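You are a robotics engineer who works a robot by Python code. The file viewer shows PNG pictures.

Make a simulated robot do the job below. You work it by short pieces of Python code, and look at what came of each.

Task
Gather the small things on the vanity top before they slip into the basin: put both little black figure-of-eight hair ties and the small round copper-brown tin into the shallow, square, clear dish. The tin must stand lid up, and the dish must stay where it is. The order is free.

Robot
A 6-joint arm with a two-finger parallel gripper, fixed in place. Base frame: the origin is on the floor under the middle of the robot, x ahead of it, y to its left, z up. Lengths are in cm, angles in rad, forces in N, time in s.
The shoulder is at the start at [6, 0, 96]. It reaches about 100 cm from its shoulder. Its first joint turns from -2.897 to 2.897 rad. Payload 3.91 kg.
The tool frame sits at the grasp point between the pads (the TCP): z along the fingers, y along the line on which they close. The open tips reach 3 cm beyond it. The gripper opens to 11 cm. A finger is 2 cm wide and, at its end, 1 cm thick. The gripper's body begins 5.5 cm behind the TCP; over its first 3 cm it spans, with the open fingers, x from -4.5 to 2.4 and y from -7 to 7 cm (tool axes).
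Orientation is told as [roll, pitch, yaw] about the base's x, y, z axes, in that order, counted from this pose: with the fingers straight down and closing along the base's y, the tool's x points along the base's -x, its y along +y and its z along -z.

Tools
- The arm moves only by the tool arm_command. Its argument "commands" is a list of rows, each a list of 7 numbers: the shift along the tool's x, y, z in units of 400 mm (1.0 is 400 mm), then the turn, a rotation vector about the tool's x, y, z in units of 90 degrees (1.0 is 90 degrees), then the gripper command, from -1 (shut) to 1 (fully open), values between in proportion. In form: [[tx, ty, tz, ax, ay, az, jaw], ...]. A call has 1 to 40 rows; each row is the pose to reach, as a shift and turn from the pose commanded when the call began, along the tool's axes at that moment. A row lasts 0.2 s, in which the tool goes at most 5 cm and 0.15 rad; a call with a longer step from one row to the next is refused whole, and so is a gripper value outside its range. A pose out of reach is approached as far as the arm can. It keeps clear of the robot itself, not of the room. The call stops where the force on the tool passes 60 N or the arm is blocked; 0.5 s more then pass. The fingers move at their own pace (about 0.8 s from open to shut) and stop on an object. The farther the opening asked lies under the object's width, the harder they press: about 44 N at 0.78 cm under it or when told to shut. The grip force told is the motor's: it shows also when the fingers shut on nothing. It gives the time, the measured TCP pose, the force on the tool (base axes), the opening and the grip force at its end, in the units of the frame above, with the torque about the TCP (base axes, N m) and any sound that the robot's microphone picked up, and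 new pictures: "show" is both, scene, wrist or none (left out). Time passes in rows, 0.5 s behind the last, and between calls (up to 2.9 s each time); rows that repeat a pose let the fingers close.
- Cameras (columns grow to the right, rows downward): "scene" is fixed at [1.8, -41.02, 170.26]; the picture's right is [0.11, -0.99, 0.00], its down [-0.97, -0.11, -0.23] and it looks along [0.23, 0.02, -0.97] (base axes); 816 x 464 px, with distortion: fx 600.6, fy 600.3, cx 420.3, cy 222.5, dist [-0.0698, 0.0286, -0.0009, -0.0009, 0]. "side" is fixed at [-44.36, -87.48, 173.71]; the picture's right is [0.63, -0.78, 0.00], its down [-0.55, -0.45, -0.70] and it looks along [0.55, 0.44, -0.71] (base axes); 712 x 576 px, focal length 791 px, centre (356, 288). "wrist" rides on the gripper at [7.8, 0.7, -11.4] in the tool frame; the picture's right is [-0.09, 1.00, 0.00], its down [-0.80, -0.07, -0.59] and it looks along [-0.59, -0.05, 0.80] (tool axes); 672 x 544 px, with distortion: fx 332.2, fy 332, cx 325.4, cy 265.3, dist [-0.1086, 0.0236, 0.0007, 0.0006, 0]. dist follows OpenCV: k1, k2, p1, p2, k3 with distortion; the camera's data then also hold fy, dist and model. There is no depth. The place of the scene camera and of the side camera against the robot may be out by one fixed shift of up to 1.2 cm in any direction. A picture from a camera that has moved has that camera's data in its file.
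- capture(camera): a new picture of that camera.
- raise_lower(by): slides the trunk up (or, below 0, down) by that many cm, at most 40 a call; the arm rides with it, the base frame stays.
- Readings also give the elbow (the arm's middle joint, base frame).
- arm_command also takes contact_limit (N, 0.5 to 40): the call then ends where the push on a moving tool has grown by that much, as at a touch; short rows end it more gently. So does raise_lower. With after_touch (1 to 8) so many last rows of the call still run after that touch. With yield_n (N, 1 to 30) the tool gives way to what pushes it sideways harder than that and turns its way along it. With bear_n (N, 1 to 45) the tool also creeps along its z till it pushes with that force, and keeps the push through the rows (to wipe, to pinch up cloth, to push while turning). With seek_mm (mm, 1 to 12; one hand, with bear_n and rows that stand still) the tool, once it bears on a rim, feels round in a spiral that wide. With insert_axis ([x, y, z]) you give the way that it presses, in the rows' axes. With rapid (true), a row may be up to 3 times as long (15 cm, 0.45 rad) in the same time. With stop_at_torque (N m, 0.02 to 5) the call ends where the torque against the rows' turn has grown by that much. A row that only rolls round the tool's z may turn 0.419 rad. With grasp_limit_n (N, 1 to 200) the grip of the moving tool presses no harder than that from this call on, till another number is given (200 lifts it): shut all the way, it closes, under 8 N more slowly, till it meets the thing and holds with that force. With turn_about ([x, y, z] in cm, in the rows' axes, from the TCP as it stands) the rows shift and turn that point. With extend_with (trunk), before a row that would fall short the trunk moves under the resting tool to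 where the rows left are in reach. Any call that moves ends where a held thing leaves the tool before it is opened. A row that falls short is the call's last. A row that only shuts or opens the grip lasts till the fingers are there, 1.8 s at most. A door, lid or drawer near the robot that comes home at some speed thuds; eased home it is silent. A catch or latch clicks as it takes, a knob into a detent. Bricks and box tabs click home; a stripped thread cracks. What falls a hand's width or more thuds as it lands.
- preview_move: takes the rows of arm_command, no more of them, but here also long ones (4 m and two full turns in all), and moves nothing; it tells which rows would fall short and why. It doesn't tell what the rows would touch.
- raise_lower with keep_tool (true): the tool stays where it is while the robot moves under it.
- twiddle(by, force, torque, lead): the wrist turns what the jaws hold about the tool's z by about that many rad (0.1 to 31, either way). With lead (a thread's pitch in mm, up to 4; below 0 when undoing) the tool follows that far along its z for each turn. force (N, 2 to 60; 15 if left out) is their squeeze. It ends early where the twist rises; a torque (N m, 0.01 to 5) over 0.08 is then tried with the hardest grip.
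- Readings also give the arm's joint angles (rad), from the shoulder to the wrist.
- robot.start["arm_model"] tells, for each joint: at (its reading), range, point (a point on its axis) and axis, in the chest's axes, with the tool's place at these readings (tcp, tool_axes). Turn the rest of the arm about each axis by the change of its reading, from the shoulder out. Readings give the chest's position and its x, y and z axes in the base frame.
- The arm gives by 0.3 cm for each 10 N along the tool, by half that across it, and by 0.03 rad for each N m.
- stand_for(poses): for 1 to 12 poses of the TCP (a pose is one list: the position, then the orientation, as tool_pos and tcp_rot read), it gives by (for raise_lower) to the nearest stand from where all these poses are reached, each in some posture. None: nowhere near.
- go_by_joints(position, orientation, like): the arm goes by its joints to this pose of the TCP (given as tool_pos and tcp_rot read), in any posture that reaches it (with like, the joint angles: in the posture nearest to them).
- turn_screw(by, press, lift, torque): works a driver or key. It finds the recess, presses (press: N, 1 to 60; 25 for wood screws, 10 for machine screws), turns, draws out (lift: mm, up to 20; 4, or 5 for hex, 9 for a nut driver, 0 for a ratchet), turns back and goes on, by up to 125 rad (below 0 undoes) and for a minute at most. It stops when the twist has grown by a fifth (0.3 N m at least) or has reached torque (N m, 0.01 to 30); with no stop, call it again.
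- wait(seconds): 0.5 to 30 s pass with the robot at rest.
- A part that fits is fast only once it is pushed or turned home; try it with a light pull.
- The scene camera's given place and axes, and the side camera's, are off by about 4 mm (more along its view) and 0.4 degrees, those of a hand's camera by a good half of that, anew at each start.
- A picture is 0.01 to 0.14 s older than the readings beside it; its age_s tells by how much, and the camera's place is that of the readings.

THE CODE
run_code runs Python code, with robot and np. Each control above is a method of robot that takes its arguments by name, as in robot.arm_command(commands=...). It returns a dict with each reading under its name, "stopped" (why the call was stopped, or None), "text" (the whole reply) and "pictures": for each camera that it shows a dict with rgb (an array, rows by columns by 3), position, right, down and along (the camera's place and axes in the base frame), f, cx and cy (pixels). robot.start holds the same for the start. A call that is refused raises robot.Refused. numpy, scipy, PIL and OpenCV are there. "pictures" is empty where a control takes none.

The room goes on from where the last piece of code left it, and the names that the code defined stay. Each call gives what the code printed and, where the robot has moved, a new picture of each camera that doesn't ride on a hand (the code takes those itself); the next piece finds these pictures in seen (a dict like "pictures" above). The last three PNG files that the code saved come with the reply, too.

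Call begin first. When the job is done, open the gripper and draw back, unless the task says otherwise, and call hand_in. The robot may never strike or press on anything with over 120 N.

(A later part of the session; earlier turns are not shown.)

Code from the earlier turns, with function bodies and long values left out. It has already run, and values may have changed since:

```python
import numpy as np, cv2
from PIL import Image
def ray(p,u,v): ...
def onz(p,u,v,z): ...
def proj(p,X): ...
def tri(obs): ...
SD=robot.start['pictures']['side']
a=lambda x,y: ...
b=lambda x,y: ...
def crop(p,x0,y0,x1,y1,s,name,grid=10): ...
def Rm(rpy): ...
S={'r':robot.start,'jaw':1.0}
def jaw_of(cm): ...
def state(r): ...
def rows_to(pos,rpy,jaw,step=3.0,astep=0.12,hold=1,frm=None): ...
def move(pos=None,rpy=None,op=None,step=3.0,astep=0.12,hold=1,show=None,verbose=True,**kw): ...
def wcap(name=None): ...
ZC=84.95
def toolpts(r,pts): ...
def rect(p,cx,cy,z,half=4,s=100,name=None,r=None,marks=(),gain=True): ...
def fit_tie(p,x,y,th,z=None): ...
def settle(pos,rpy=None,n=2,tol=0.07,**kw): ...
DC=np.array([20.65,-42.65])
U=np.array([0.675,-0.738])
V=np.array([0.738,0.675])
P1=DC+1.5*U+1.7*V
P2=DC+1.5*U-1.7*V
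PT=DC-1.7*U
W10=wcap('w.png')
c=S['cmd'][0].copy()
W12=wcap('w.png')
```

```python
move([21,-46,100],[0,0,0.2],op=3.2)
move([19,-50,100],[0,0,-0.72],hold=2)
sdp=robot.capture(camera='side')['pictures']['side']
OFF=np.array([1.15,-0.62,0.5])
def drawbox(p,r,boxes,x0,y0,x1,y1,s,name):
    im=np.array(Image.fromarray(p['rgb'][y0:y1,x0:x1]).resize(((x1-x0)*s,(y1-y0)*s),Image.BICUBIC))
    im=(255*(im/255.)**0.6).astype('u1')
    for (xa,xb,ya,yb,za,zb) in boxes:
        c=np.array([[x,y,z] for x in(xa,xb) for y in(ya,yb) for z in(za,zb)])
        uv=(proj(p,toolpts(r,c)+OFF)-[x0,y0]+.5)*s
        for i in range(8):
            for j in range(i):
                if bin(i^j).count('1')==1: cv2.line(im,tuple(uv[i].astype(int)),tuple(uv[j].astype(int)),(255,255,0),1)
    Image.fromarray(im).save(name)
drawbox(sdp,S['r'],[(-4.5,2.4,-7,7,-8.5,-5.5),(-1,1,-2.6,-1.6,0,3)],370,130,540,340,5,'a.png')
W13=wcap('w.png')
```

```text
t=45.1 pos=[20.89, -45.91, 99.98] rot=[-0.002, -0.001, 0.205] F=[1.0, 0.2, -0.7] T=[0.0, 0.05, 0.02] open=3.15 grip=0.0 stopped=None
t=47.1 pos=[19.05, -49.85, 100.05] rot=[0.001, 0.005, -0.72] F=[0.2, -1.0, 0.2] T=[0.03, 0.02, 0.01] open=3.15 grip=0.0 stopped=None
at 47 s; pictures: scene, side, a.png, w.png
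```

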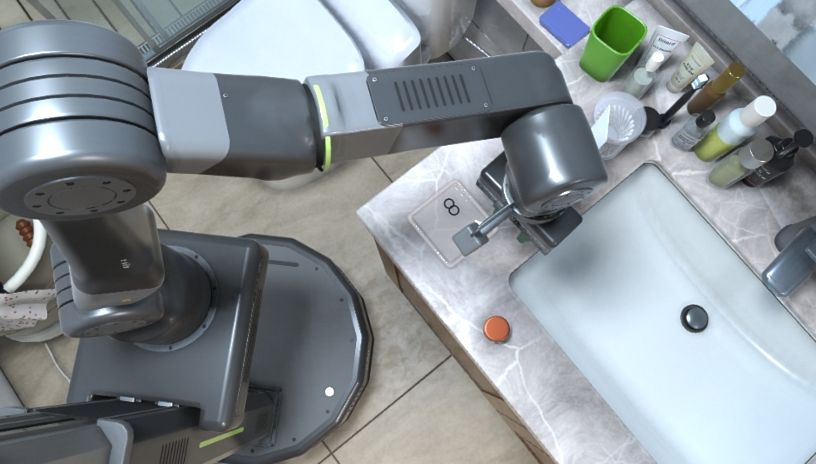

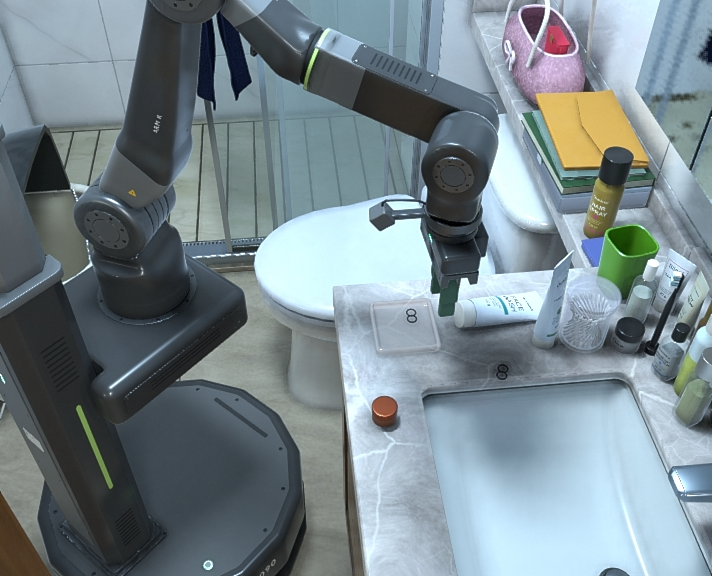

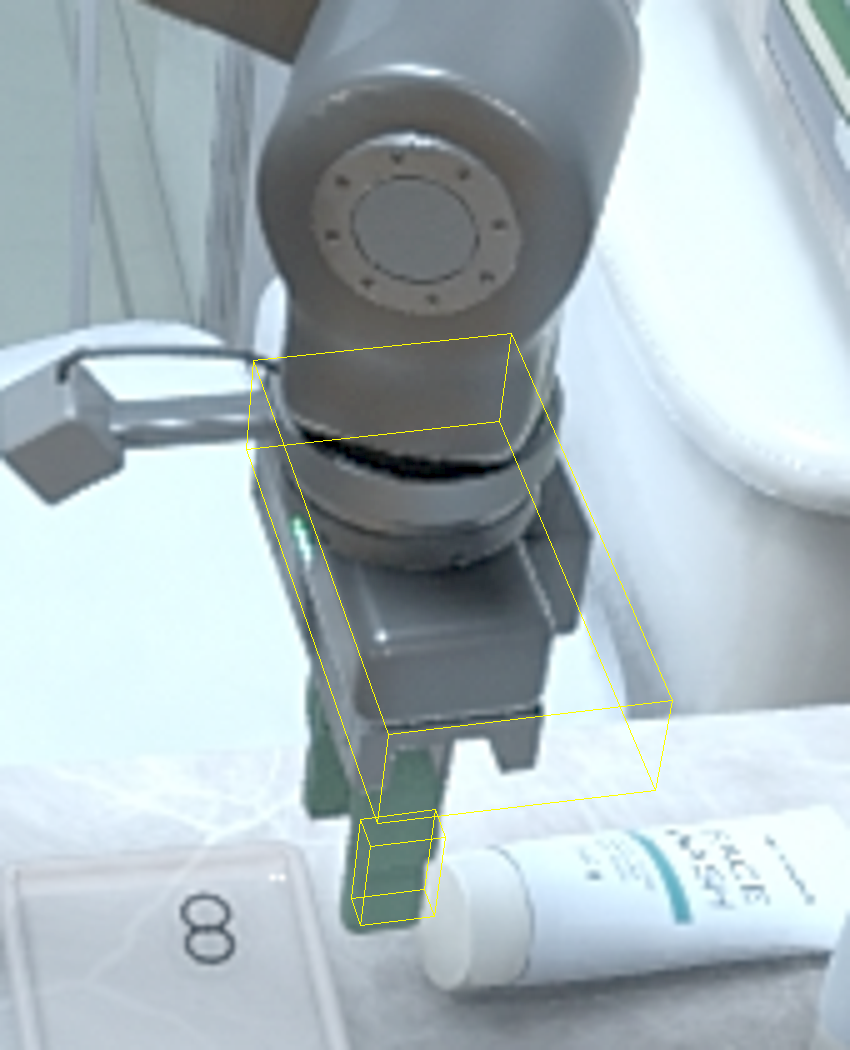

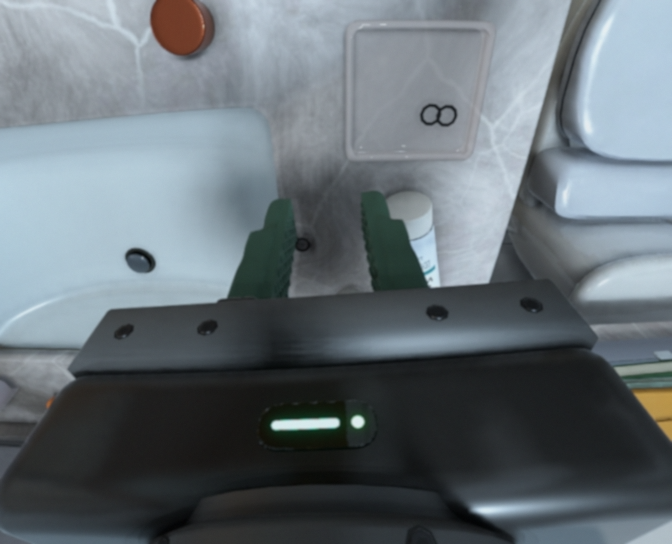

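```python
move([20,-54,100],[0,0,0.3])
move([21,-58.4,97],step=1.5)
move([22.3,-58.4,93],step=1,hold=2)
W14=wcap('w.png')
f2=fit_tie(W14,22.75,-58.4,.39);print(f2)
rect(W14,22.7,-58,ZC+.1,half=5,s=80,name='a.png',r=S['r'],marks=[f2[0]]);
sdp=robot.capture(camera='side')['pictures']['side'];crop(sdp,440,190,620,400,5,'b.png')
```

```text
t=49.6 pos=[20.0, -54.02, 99.83] rot=[0.004, -0.003, 0.3] F=[0.5, -0.1, -0.3] T=[-0.03, 0.0, 0.02] open=3.15 grip=0.0 stopped=None
t=50.9 pos=[20.92, -58.38, 97.05] rot=[0.004, -0.003, 0.299] F=[0.2, 0.0, 1.0] T=[-0.03, -0.02, -0.02] open=3.15 grip=0.0 stopped=None
t=52.4 pos=[22.21, -58.34, 93.01] rot=[0.004, -0.001, 0.299] F=[0.1, 0.4, -0.2] T=[-0.02, 0.0, -0.03] open=3.15 grip=0.0 stopped=None
(array([ 22.86, -58.48,   0.43,   0.62,   0.65]), np.float64(-1.146))
at 52 s; pictures: scene, side, w.png, a.png, b.png
```

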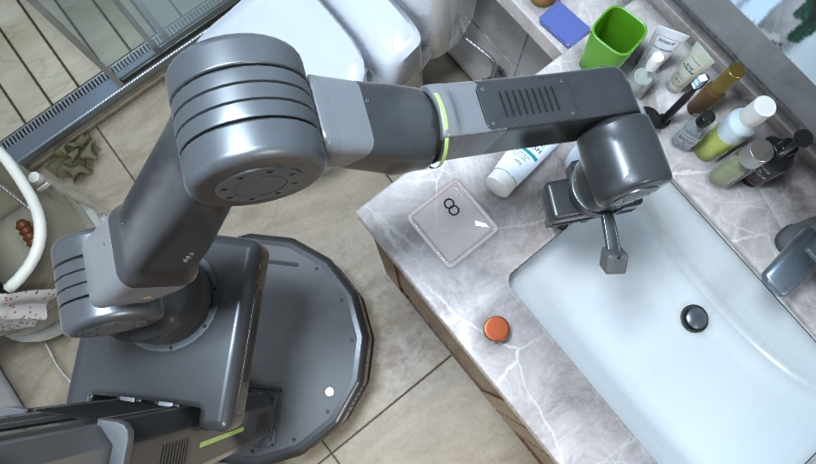

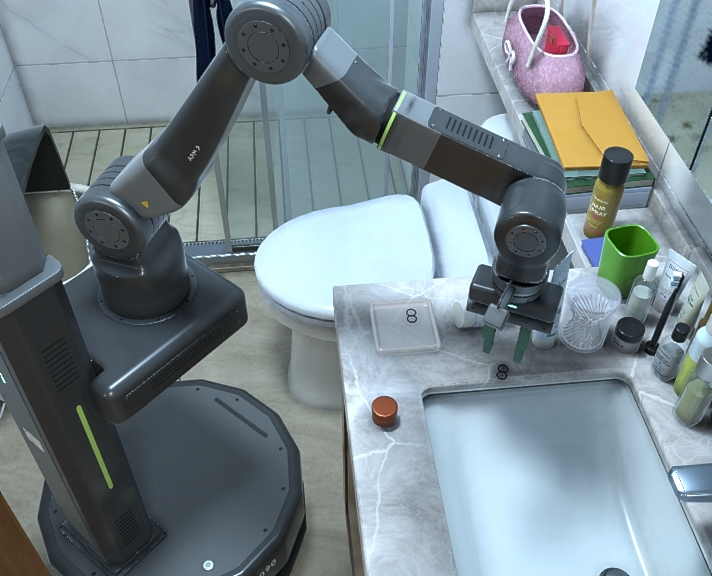

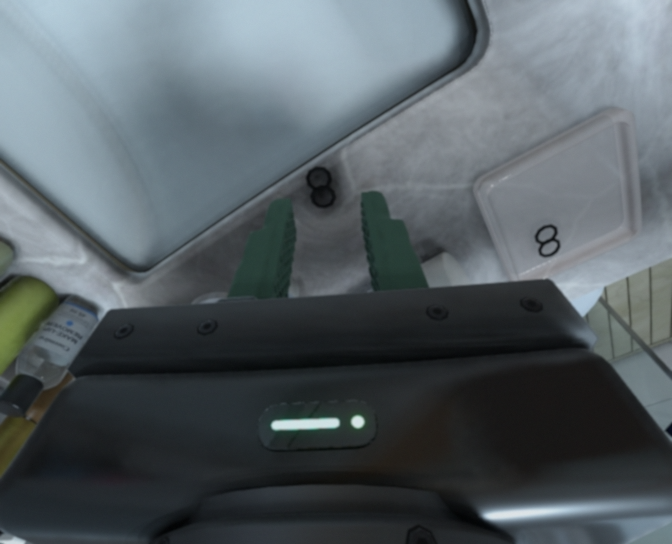

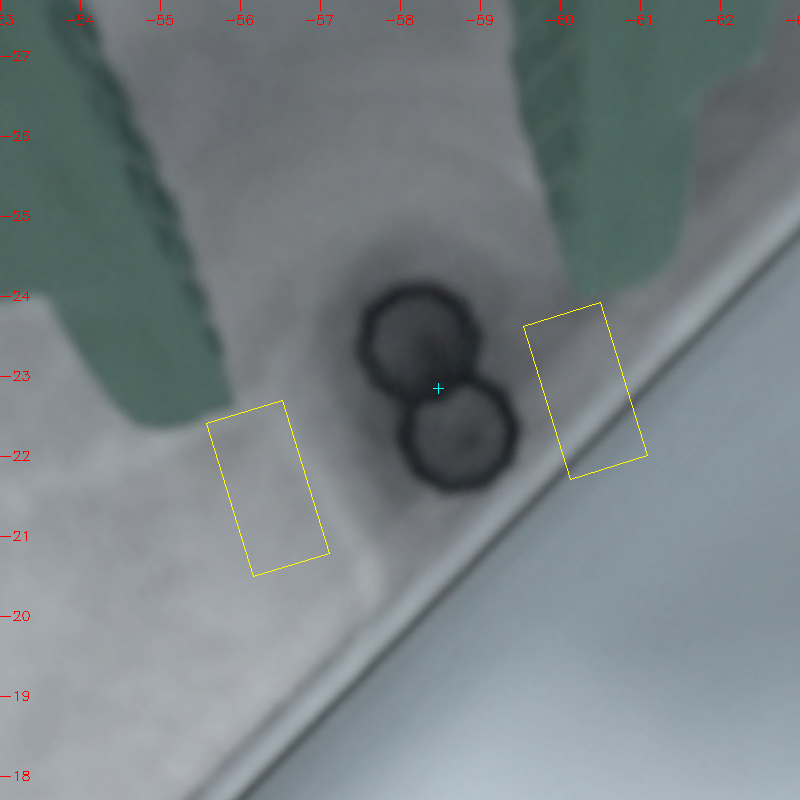

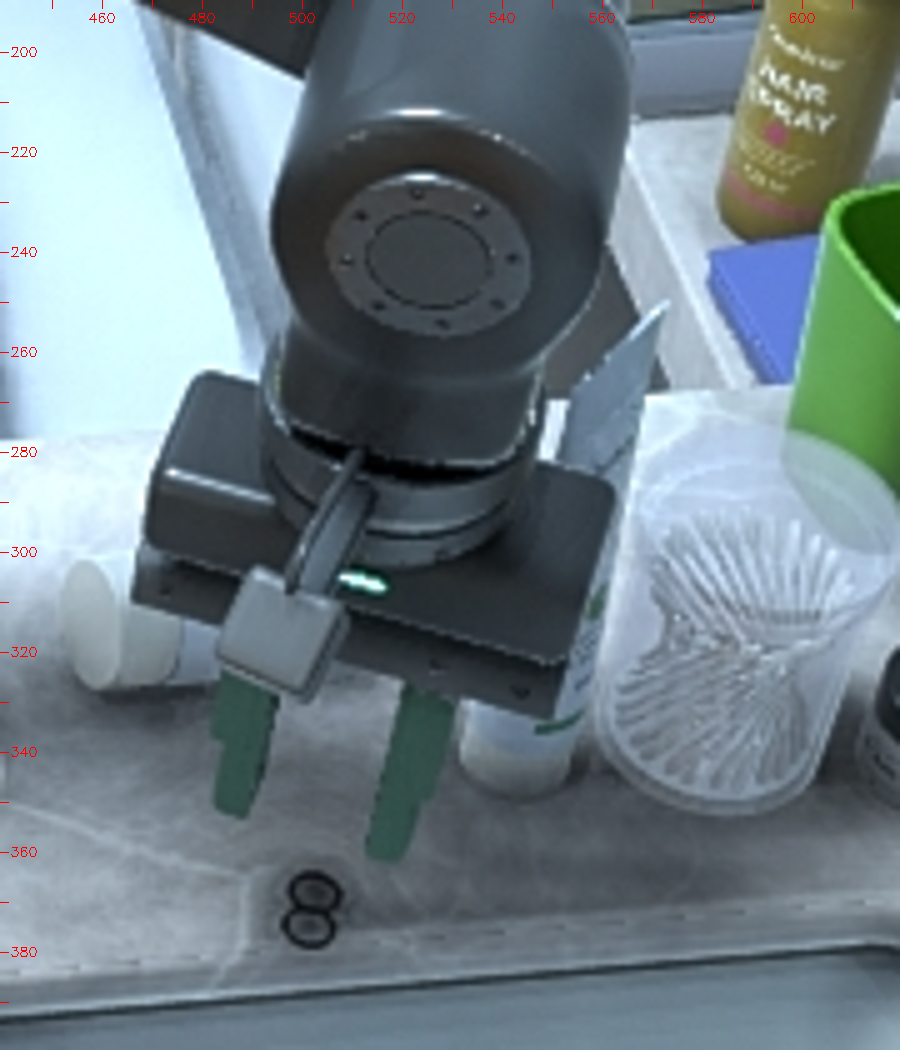

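```python
move([22.6,-58.5,91],[0,0,0.40],op=2.8,step=0.7,hold=1)
r=settle([22.7,-58.48,88.8],step=0.6,hold=2)
W15=wcap('w.png')
f2=fit_tie(W15,22.75,-58.4,.42);print(f2)
rect(W15,22.7,-58,ZC+.1,half=5,s=80,name='a.png',r=S['r'],marks=[f2[0]]);
sdp=robot.capture(camera='side')['pictures']['side'];crop(sdp,440,190,620,400,5,'b.png')
```

```text
t=53.8 pos=[22.67, -58.42, 90.93] rot=[0.002, -0.002, 0.403] F=[0.5, -0.4, -1.2] T=[-0.01, 0.01, 0.0] open=2.66 grip=0.1 stopped=None
t=55.1 pos=[22.54, -58.52, 88.68] rot=[0.005, -0.002, 0.403] F=[-0.8, -0.1, 0.6] T=[-0.01, -0.01, 0.0] open=2.76 grip=0.0 stopped=None
t=55.8 pos=[22.75, -58.37, 88.58] rot=[0.004, -0.002, 0.403] F=[-0.2, 0.8, -0.2] T=[-0.03, -0.02, -0.01] open=2.76 grip=0.0 stopped=None
t=56.5 pos=[22.64, -58.4, 88.69] rot=[0.004, -0.002, 0.403] F=[-0.3, -0.2, 0.4] T=[-0.01, -0.02, -0.05] open=2.76 grip=0.0 stopped=None
(array([ 22.84, -58.63,   0.41,   0.61,   0.65]), np.float64(-1.192))
at 57 s; pictures: scene, side, w.png, a.png, b.png
```

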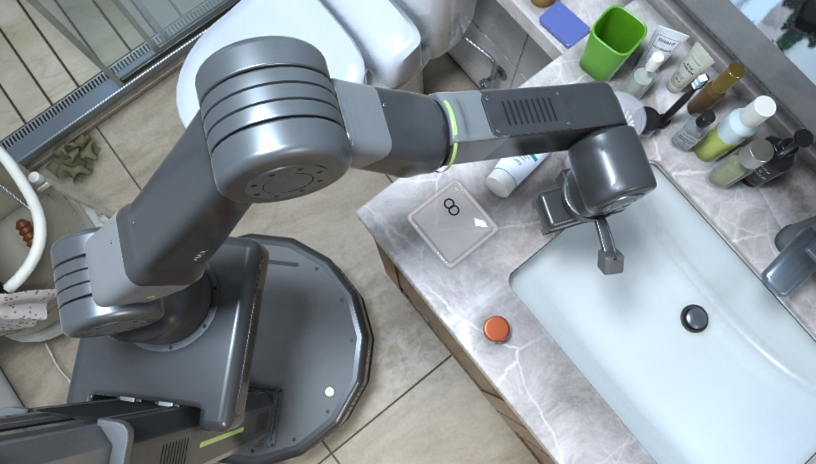

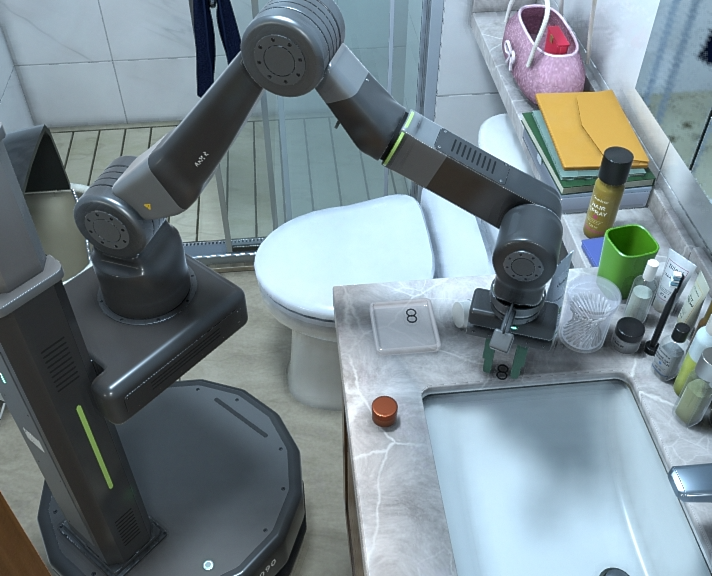

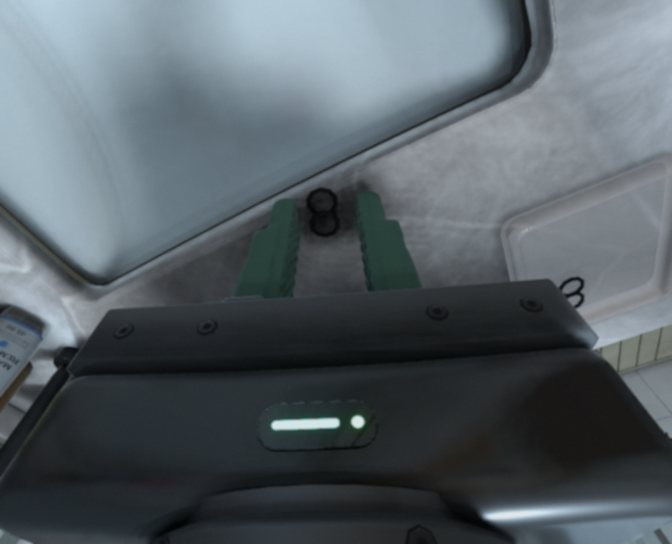

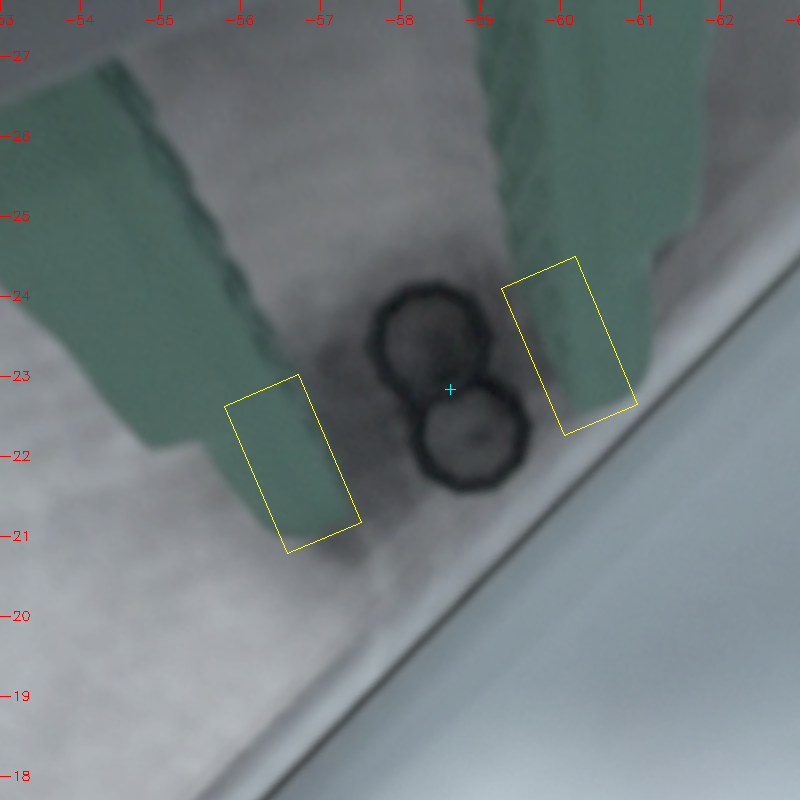

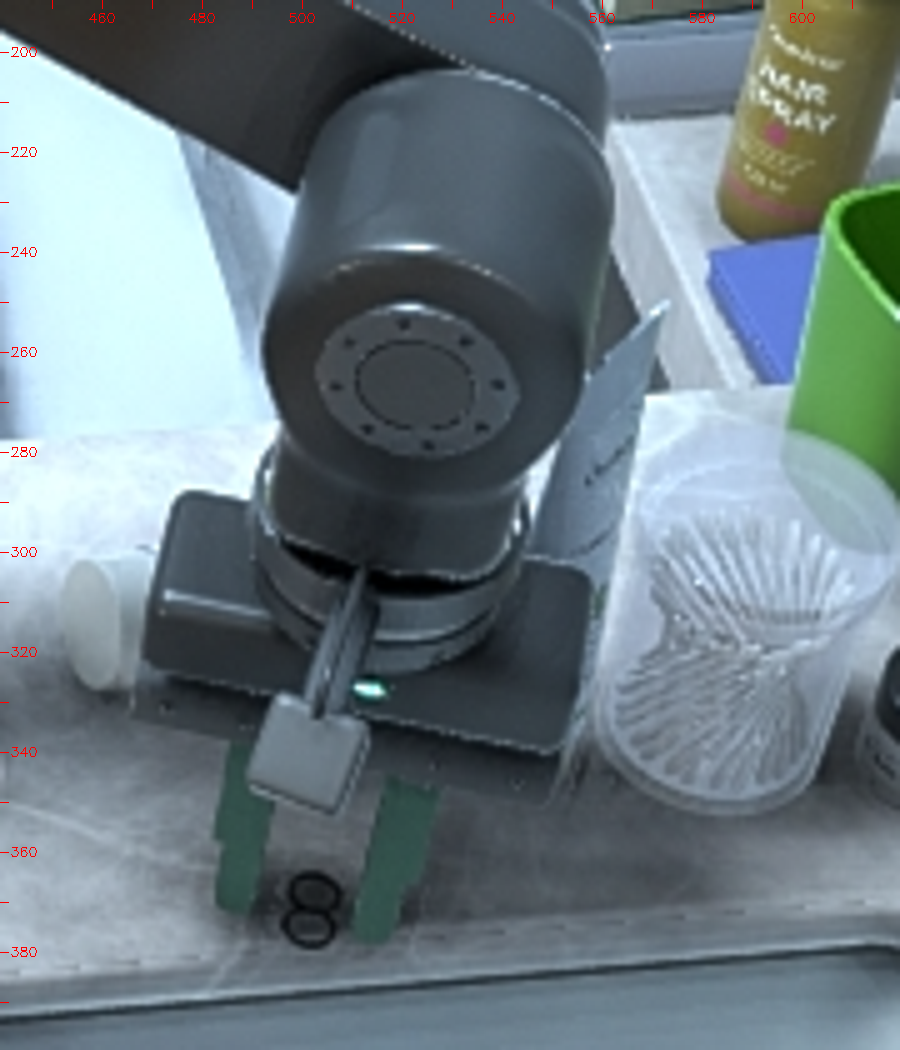

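```python
c=S['cmd'][0].copy()
move(c+[0.09,-0.17,-0.2],hold=2)
c=S['cmd'][0].copy()
r=move([c[0],c[1],87.5],step=0.1,hold=0,contact_limit=2.5)
print(state(robot.wait(seconds=1)))
W16=wcap('w.png');crop(W16,260,150,400,270,7,'a.png')
print(fit_tie(W16,22.8,-58.6,.42))
```

```text
t=57.2 pos=[22.89, -58.63, 88.49] rot=[0.004, -0.002, 0.403] F=[0.0, 0.1, 1.0] T=[-0.03, -0.02, -0.03] open=2.76 grip=0.1 stopped=None
t=59.8 pos=[22.82, -58.58, 87.83] rot=[0.004, -0.002, 0.403] F=[-0.5, 0.4, 0.0] T=[0.02, -0.01, 0.0] open=2.76 grip=0.1 stopped=stopped in row 10: the force on the tool changed by as much as was asked; the commanded pose now lies on the row's line, as far along as the tool got
t=60.8 pos=[22.82, -58.59, 87.84] rot=[0.004, -0.002, 0.403] F=[-0.7, -0.7, -0.5] T=[0.03, 0.01, -0.01] open=2.76 grip=0.0 stopped=None
(array([ 22.91, -58.36,   0.42,   0.62,   0.67]), np.float64(-1.164))
at 61 s; pictures: scene, side, w.png, a.png
```

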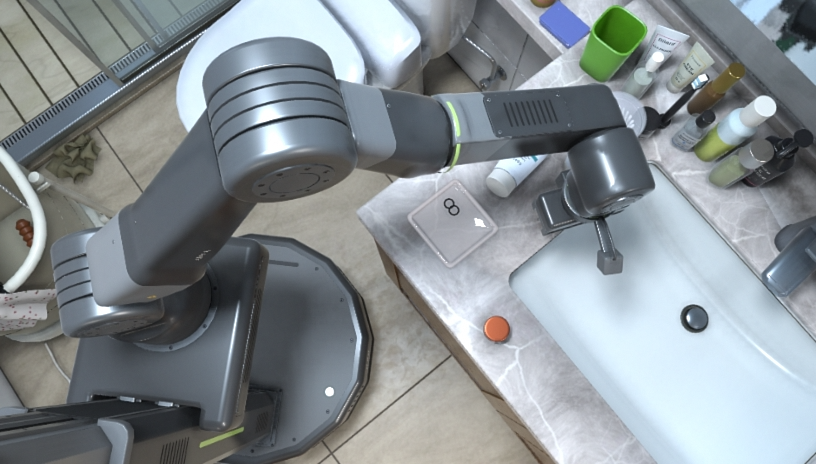

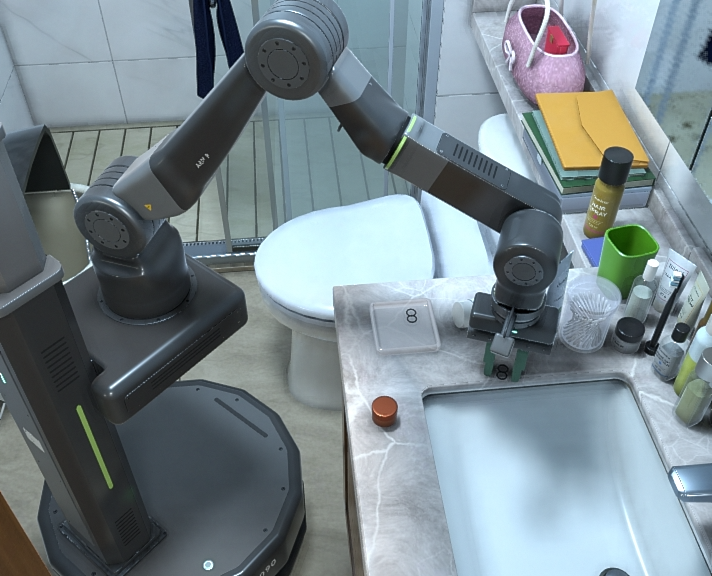

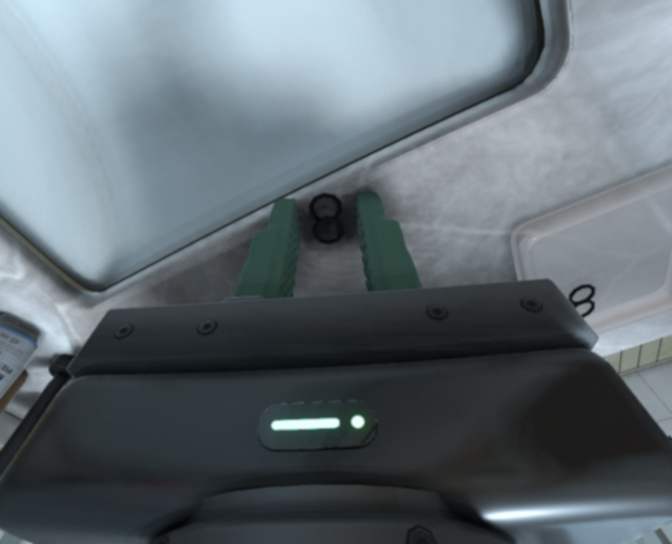

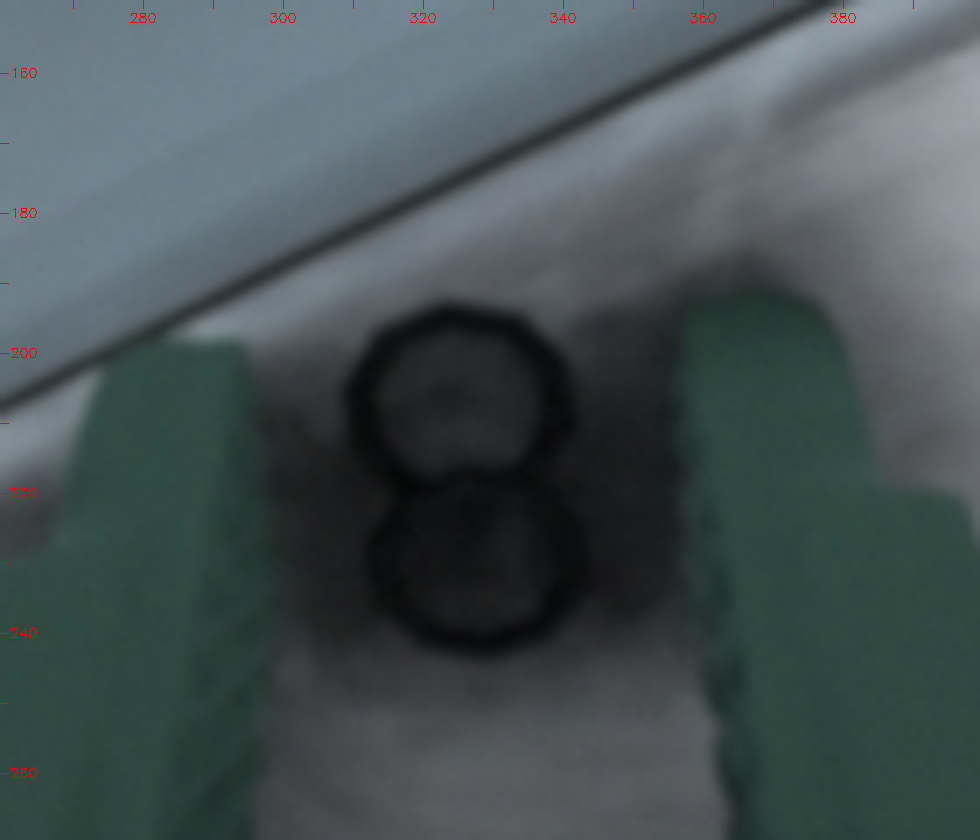

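```python
c=S['cmd'][0].copy()
r=move(c+[0,0,-0.03],hold=3);print(r.get('mean force'))
r=move(op=0,hold=8,grasp_limit_n=6);print(r.get('mean force'))
W17=wcap();crop(W17,260,150,400,270,7,'a.png')
if 1.3<r['opening']<1.7:
    move(c+[0,0,1],step=0.25,hold=0)
    move(c+[-0.5,1.5,3],step=0.7,hold=1)
W18=wcap('w.png')
```

```text
t=61.6 pos=[22.83, -58.58, 87.82] rot=[0.004, -0.002, 0.403] F=[-1.1, 0.1, 1.0] T=[-0.02, 0.0, -0.02] open=2.76 grip=0.3 stopped=None
[-0.08, -0.1, 1.09]
t=64.8 pos=[22.78, -58.57, 87.81] rot=[0.002, -0.002, 0.403] F=[-0.7, 1.4, 1.9] T=[0.02, -0.01, 0.01] open=1.57 grip=5.0 stopped=None
[0.05, -0.22, 2.18]
t=66.3 pos=[22.7, -58.62, 88.87] rot=[0.002, -0.002, 0.404] F=[0.0, 0.0, -0.7] T=[0.02, -0.01, -0.03] open=1.57 grip=5.6 stopped=None
t=67.5 pos=[22.27, -57.2, 90.75] rot=[0.002, -0.002, 0.404] F=[-0.3, -0.2, 0.4] T=[-0.01, 0.01, 0.0] open=1.57 grip=5.6 stopped=None
at 68 s; pictures: scene, side, a.png, w.png
```

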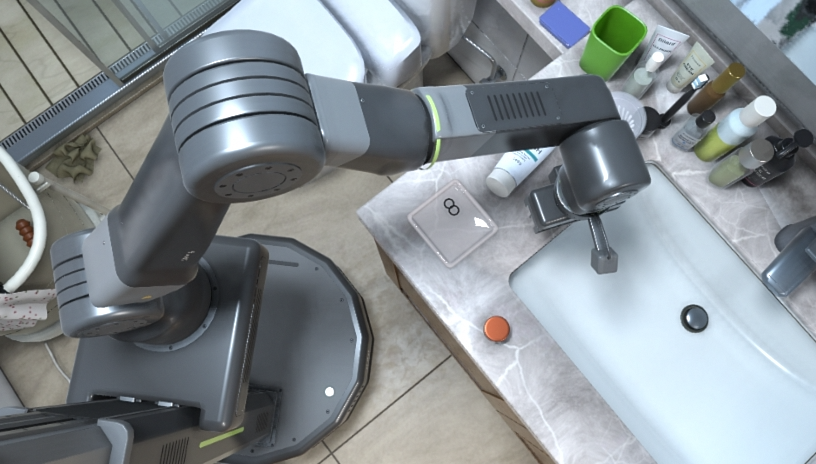

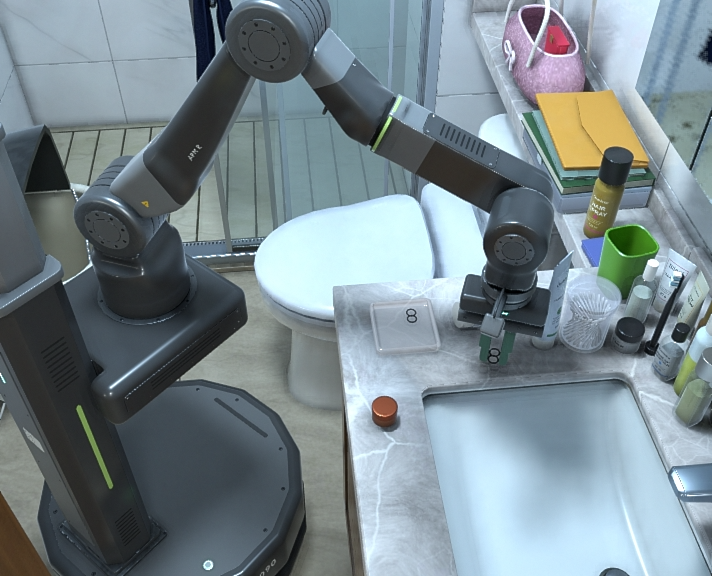

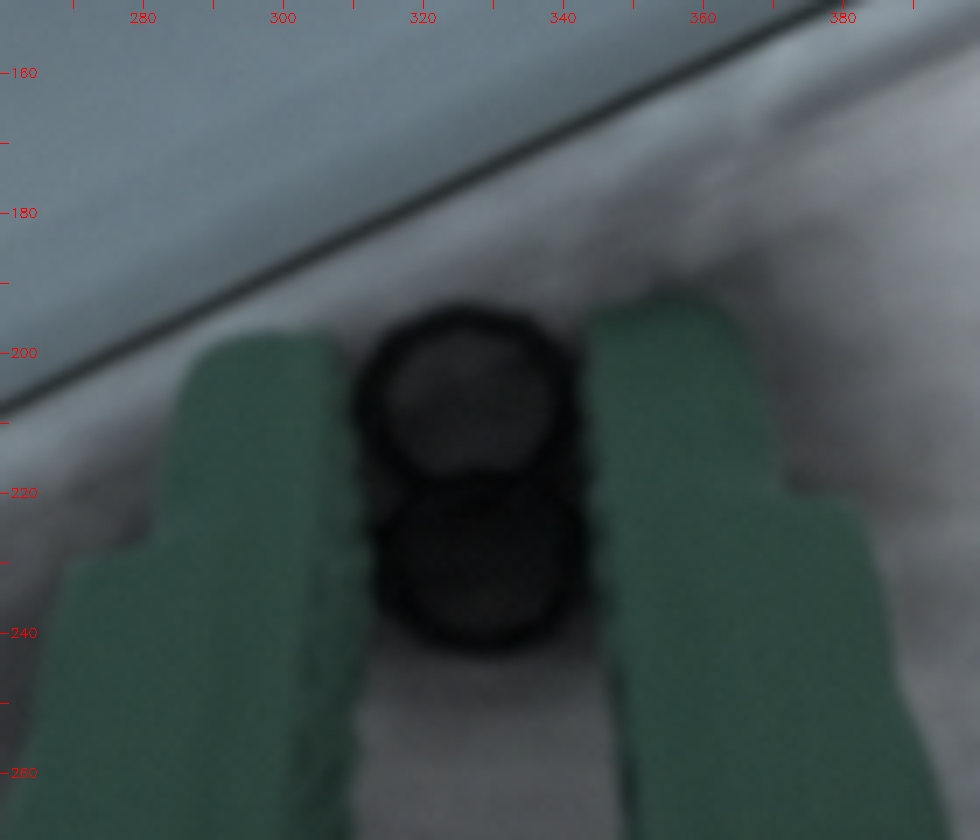

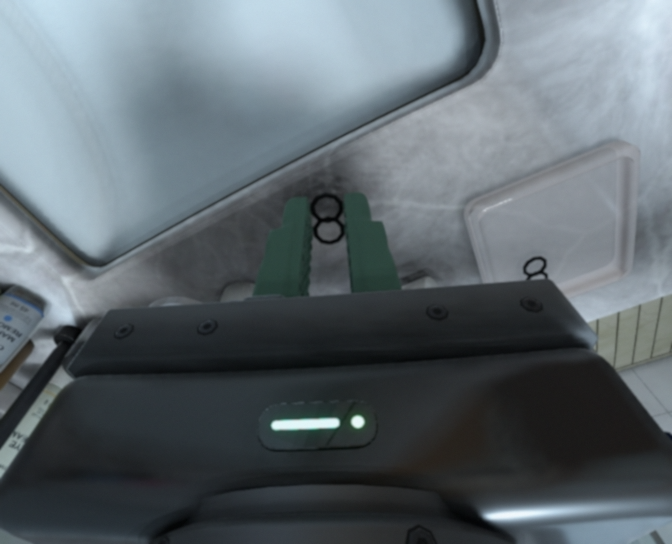

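```python
move([20.8,-53,93],step=1.2,hold=0)
P2=DC+1.6*U-1.7*V
move([*P2,93],[0,0,0.74],step=1.2,astep=0.08)
settle([*P2,90.2],step=1,hold=2)
W19=wcap('w.png')
rect(W19,20.5,-43,ZC+.65,half=8,s=50,name='a.png',r=S['r']);
```

```text
t=68.9 pos=[20.94, -53.02, 92.95] rot=[0.002, -0.002, 0.404] F=[0.3, 0.1, 0.2] T=[-0.02, -0.01, 0.04] open=1.57 grip=5.3 stopped=None
t=71.0 pos=[20.48, -44.98, 92.77] rot=[0.0, 0.002, 0.738] F=[0.1, -0.1, 0.6] T=[0.03, 0.01, 0.04] open=1.57 grip=5.7 stopped=None
t=72.0 pos=[20.5, -45.02, 90.02] rot=[0.0, 0.002, 0.737] F=[-0.1, -0.7, -0.1] T=[0.0, 0.01, -0.02] open=1.57 grip=5.6 stopped=None
at 72 s; pictures: scene, side, w.png, a.png
```

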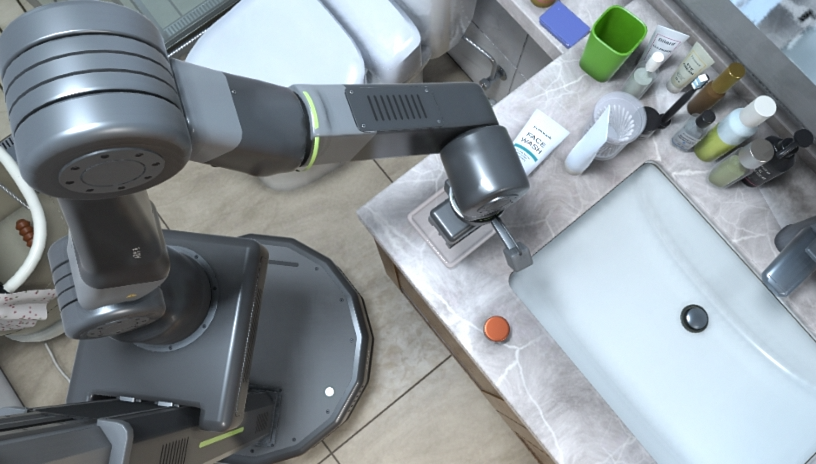

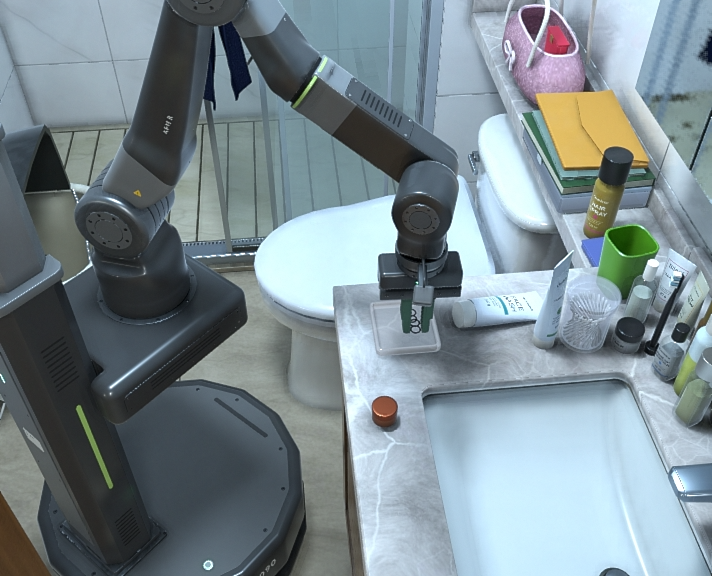

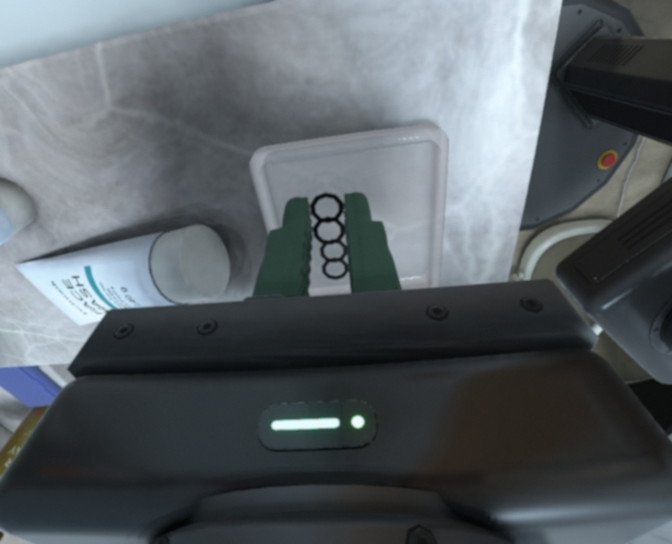

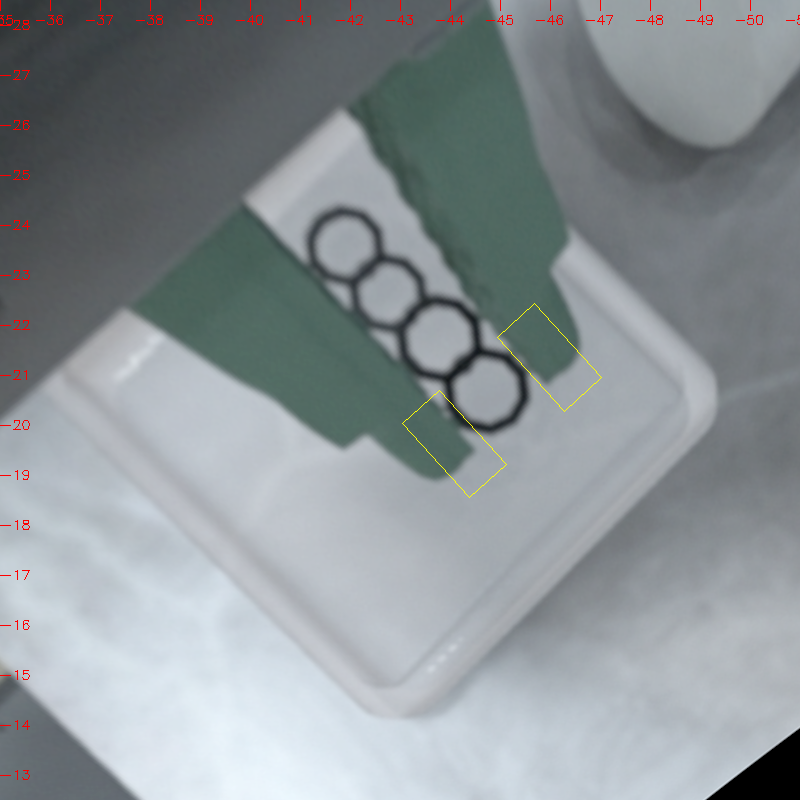

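```python
c=S['cmd'][0].copy()
move([c[0],c[1],89.2],step=0.5,hold=1)
r=move([c[0],c[1],88.1],step=0.1,hold=0,contact_limit=2.5)
if r['tool_pos'][2]<88.75:
    c=S['cmd'][0].copy()
    move(c+[0,0,0.1],hold=1)
    move(op=2.3,hold=4)
    move(c+[0,0,1.5],step=0.4,hold=0)
    move(c+[0,0,6.5],step=1.5,hold=1)
W20=wcap('w.png')
rect(W20,20.5,-43,ZC+.7,half=8,s=50,name='a.png');
```

```text
t=72.8 pos=[20.55, -44.98, 89.17] rot=[0.0, 0.002, 0.737] F=[0.9, 0.5, 0.2] T=[0.01, 0.03, -0.01] open=1.57 grip=5.7 stopped=None
t=75.2 pos=[20.54, -45.01, 88.49] rot=[0.0, 0.002, 0.738] F=[0.1, -0.3, -0.5] T=[0.0, -0.01, 0.02] open=1.57 grip=5.1 stopped=stopped in row 10: the force on the tool changed by as much as was asked; the commanded pose now lies on the row's line, as far along as the tool got
t=75.7 pos=[20.5, -45.04, 88.6] rot=[0.0, 0.002, 0.738] F=[0.3, 0.8, 0.6] T=[0.01, -0.01, 0.0] open=1.57 grip=5.0 stopped=None
t=77.5 pos=[20.49, -44.99, 88.58] rot=[0.001, 0.001, 0.739] F=[-0.1, 0.1, -0.4] T=[0.03, 0.0, 0.0] open=2.27 grip=0.1 stopped=None
t=78.7 pos=[20.68, -45.05, 89.98] rot=[0.001, 0.001, 0.739] F=[-1.2, -0.2, 0.3] T=[-0.03, -0.01, -0.02] open=2.27 grip=0.1 stopped=None
t=80.0 pos=[20.63, -45.02, 95.11] rot=[0.001, 0.001, 0.739] F=[-0.5, 0.4, -0.2] T=[0.03, 0.0, -0.01] open=2.27 grip=0.0 stopped=None
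at 80 s; pictures: scene, side, w.png, a.png
```

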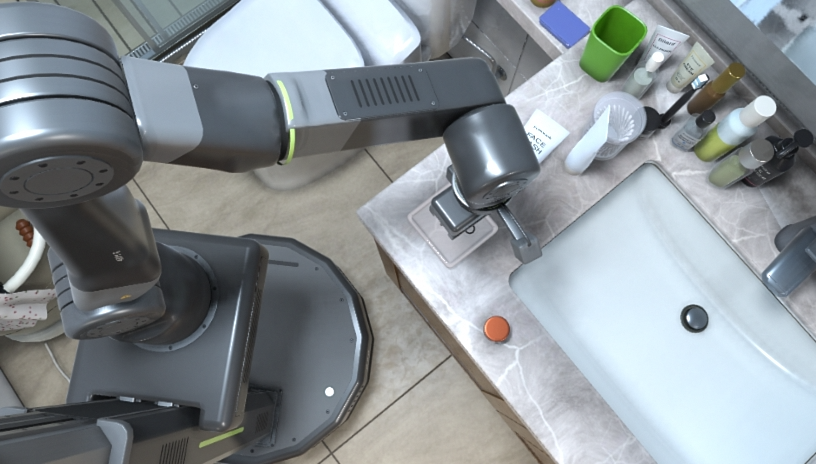

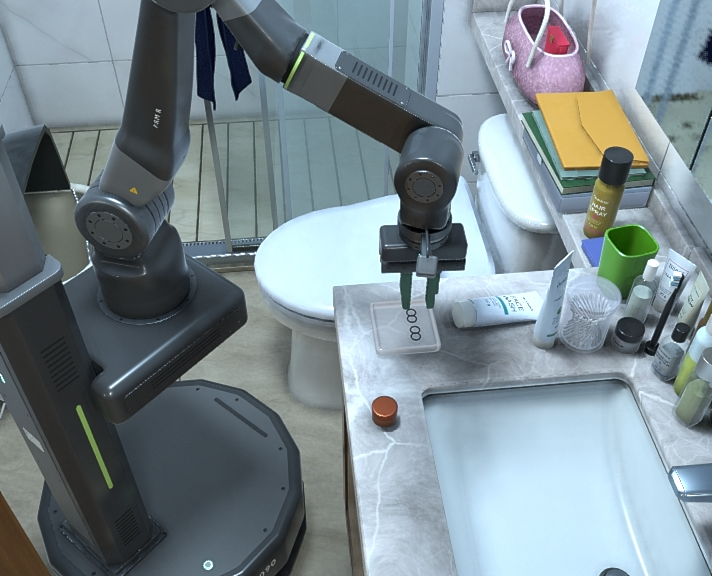

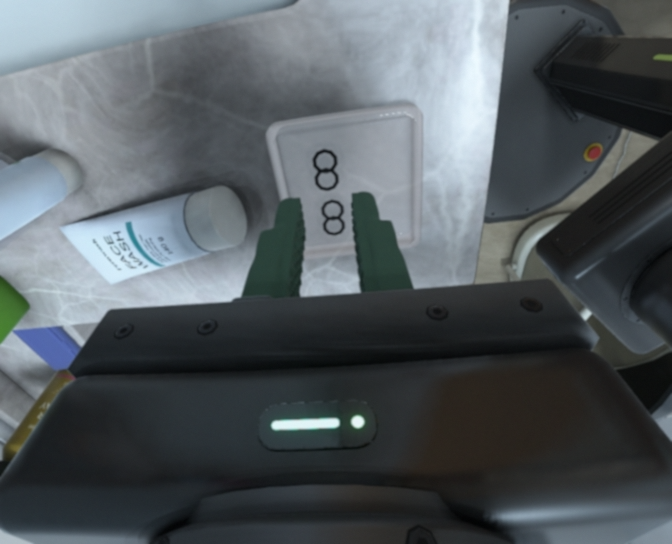

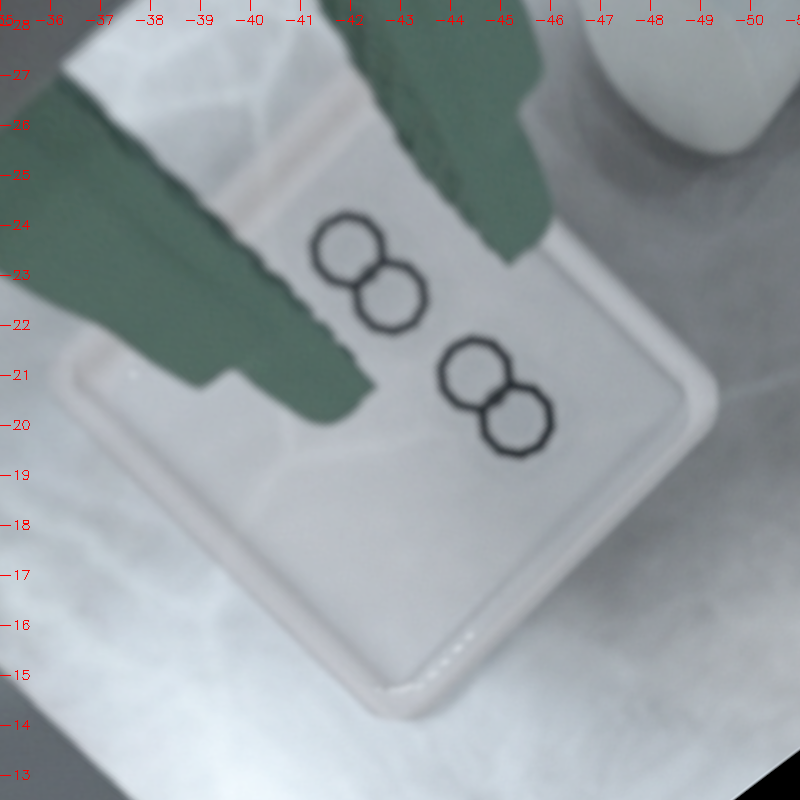

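```python
move([12,-47,97],[0,0,0.0],op=6)
move([3.5,-47.3,95],[0,0,-0.83],hold=2)
W21=wcap('w.png')
uv=proj(W21,[6.1,-50.15,86.2])[0];print(uv)
u,v=uv.astype(int);crop(W21,u-60,v-60,u+60,v+60,8,'a.png')
crop(SD,360,385,410,435,16,'b.png')
```

```text
t=81.8 pos=[11.83, -47.08, 97.15] rot=[-0.001, 0.0, 0.001] F=[-0.9, -0.4, 0.7] T=[-0.01, 0.01, -0.02] open=5.95 grip=0.0 stopped=None
t=84.3 pos=[3.61, -47.43, 94.81] rot=[0.004, 0.002, -0.831] F=[-0.1, 0.2, -0.1] T=[0.0, -0.01, 0.02] open=5.95 grip=0.1 stopped=None
[330.85 224.67]
at 84 s; pictures: scene, side, w.png, a.png, b.png
```

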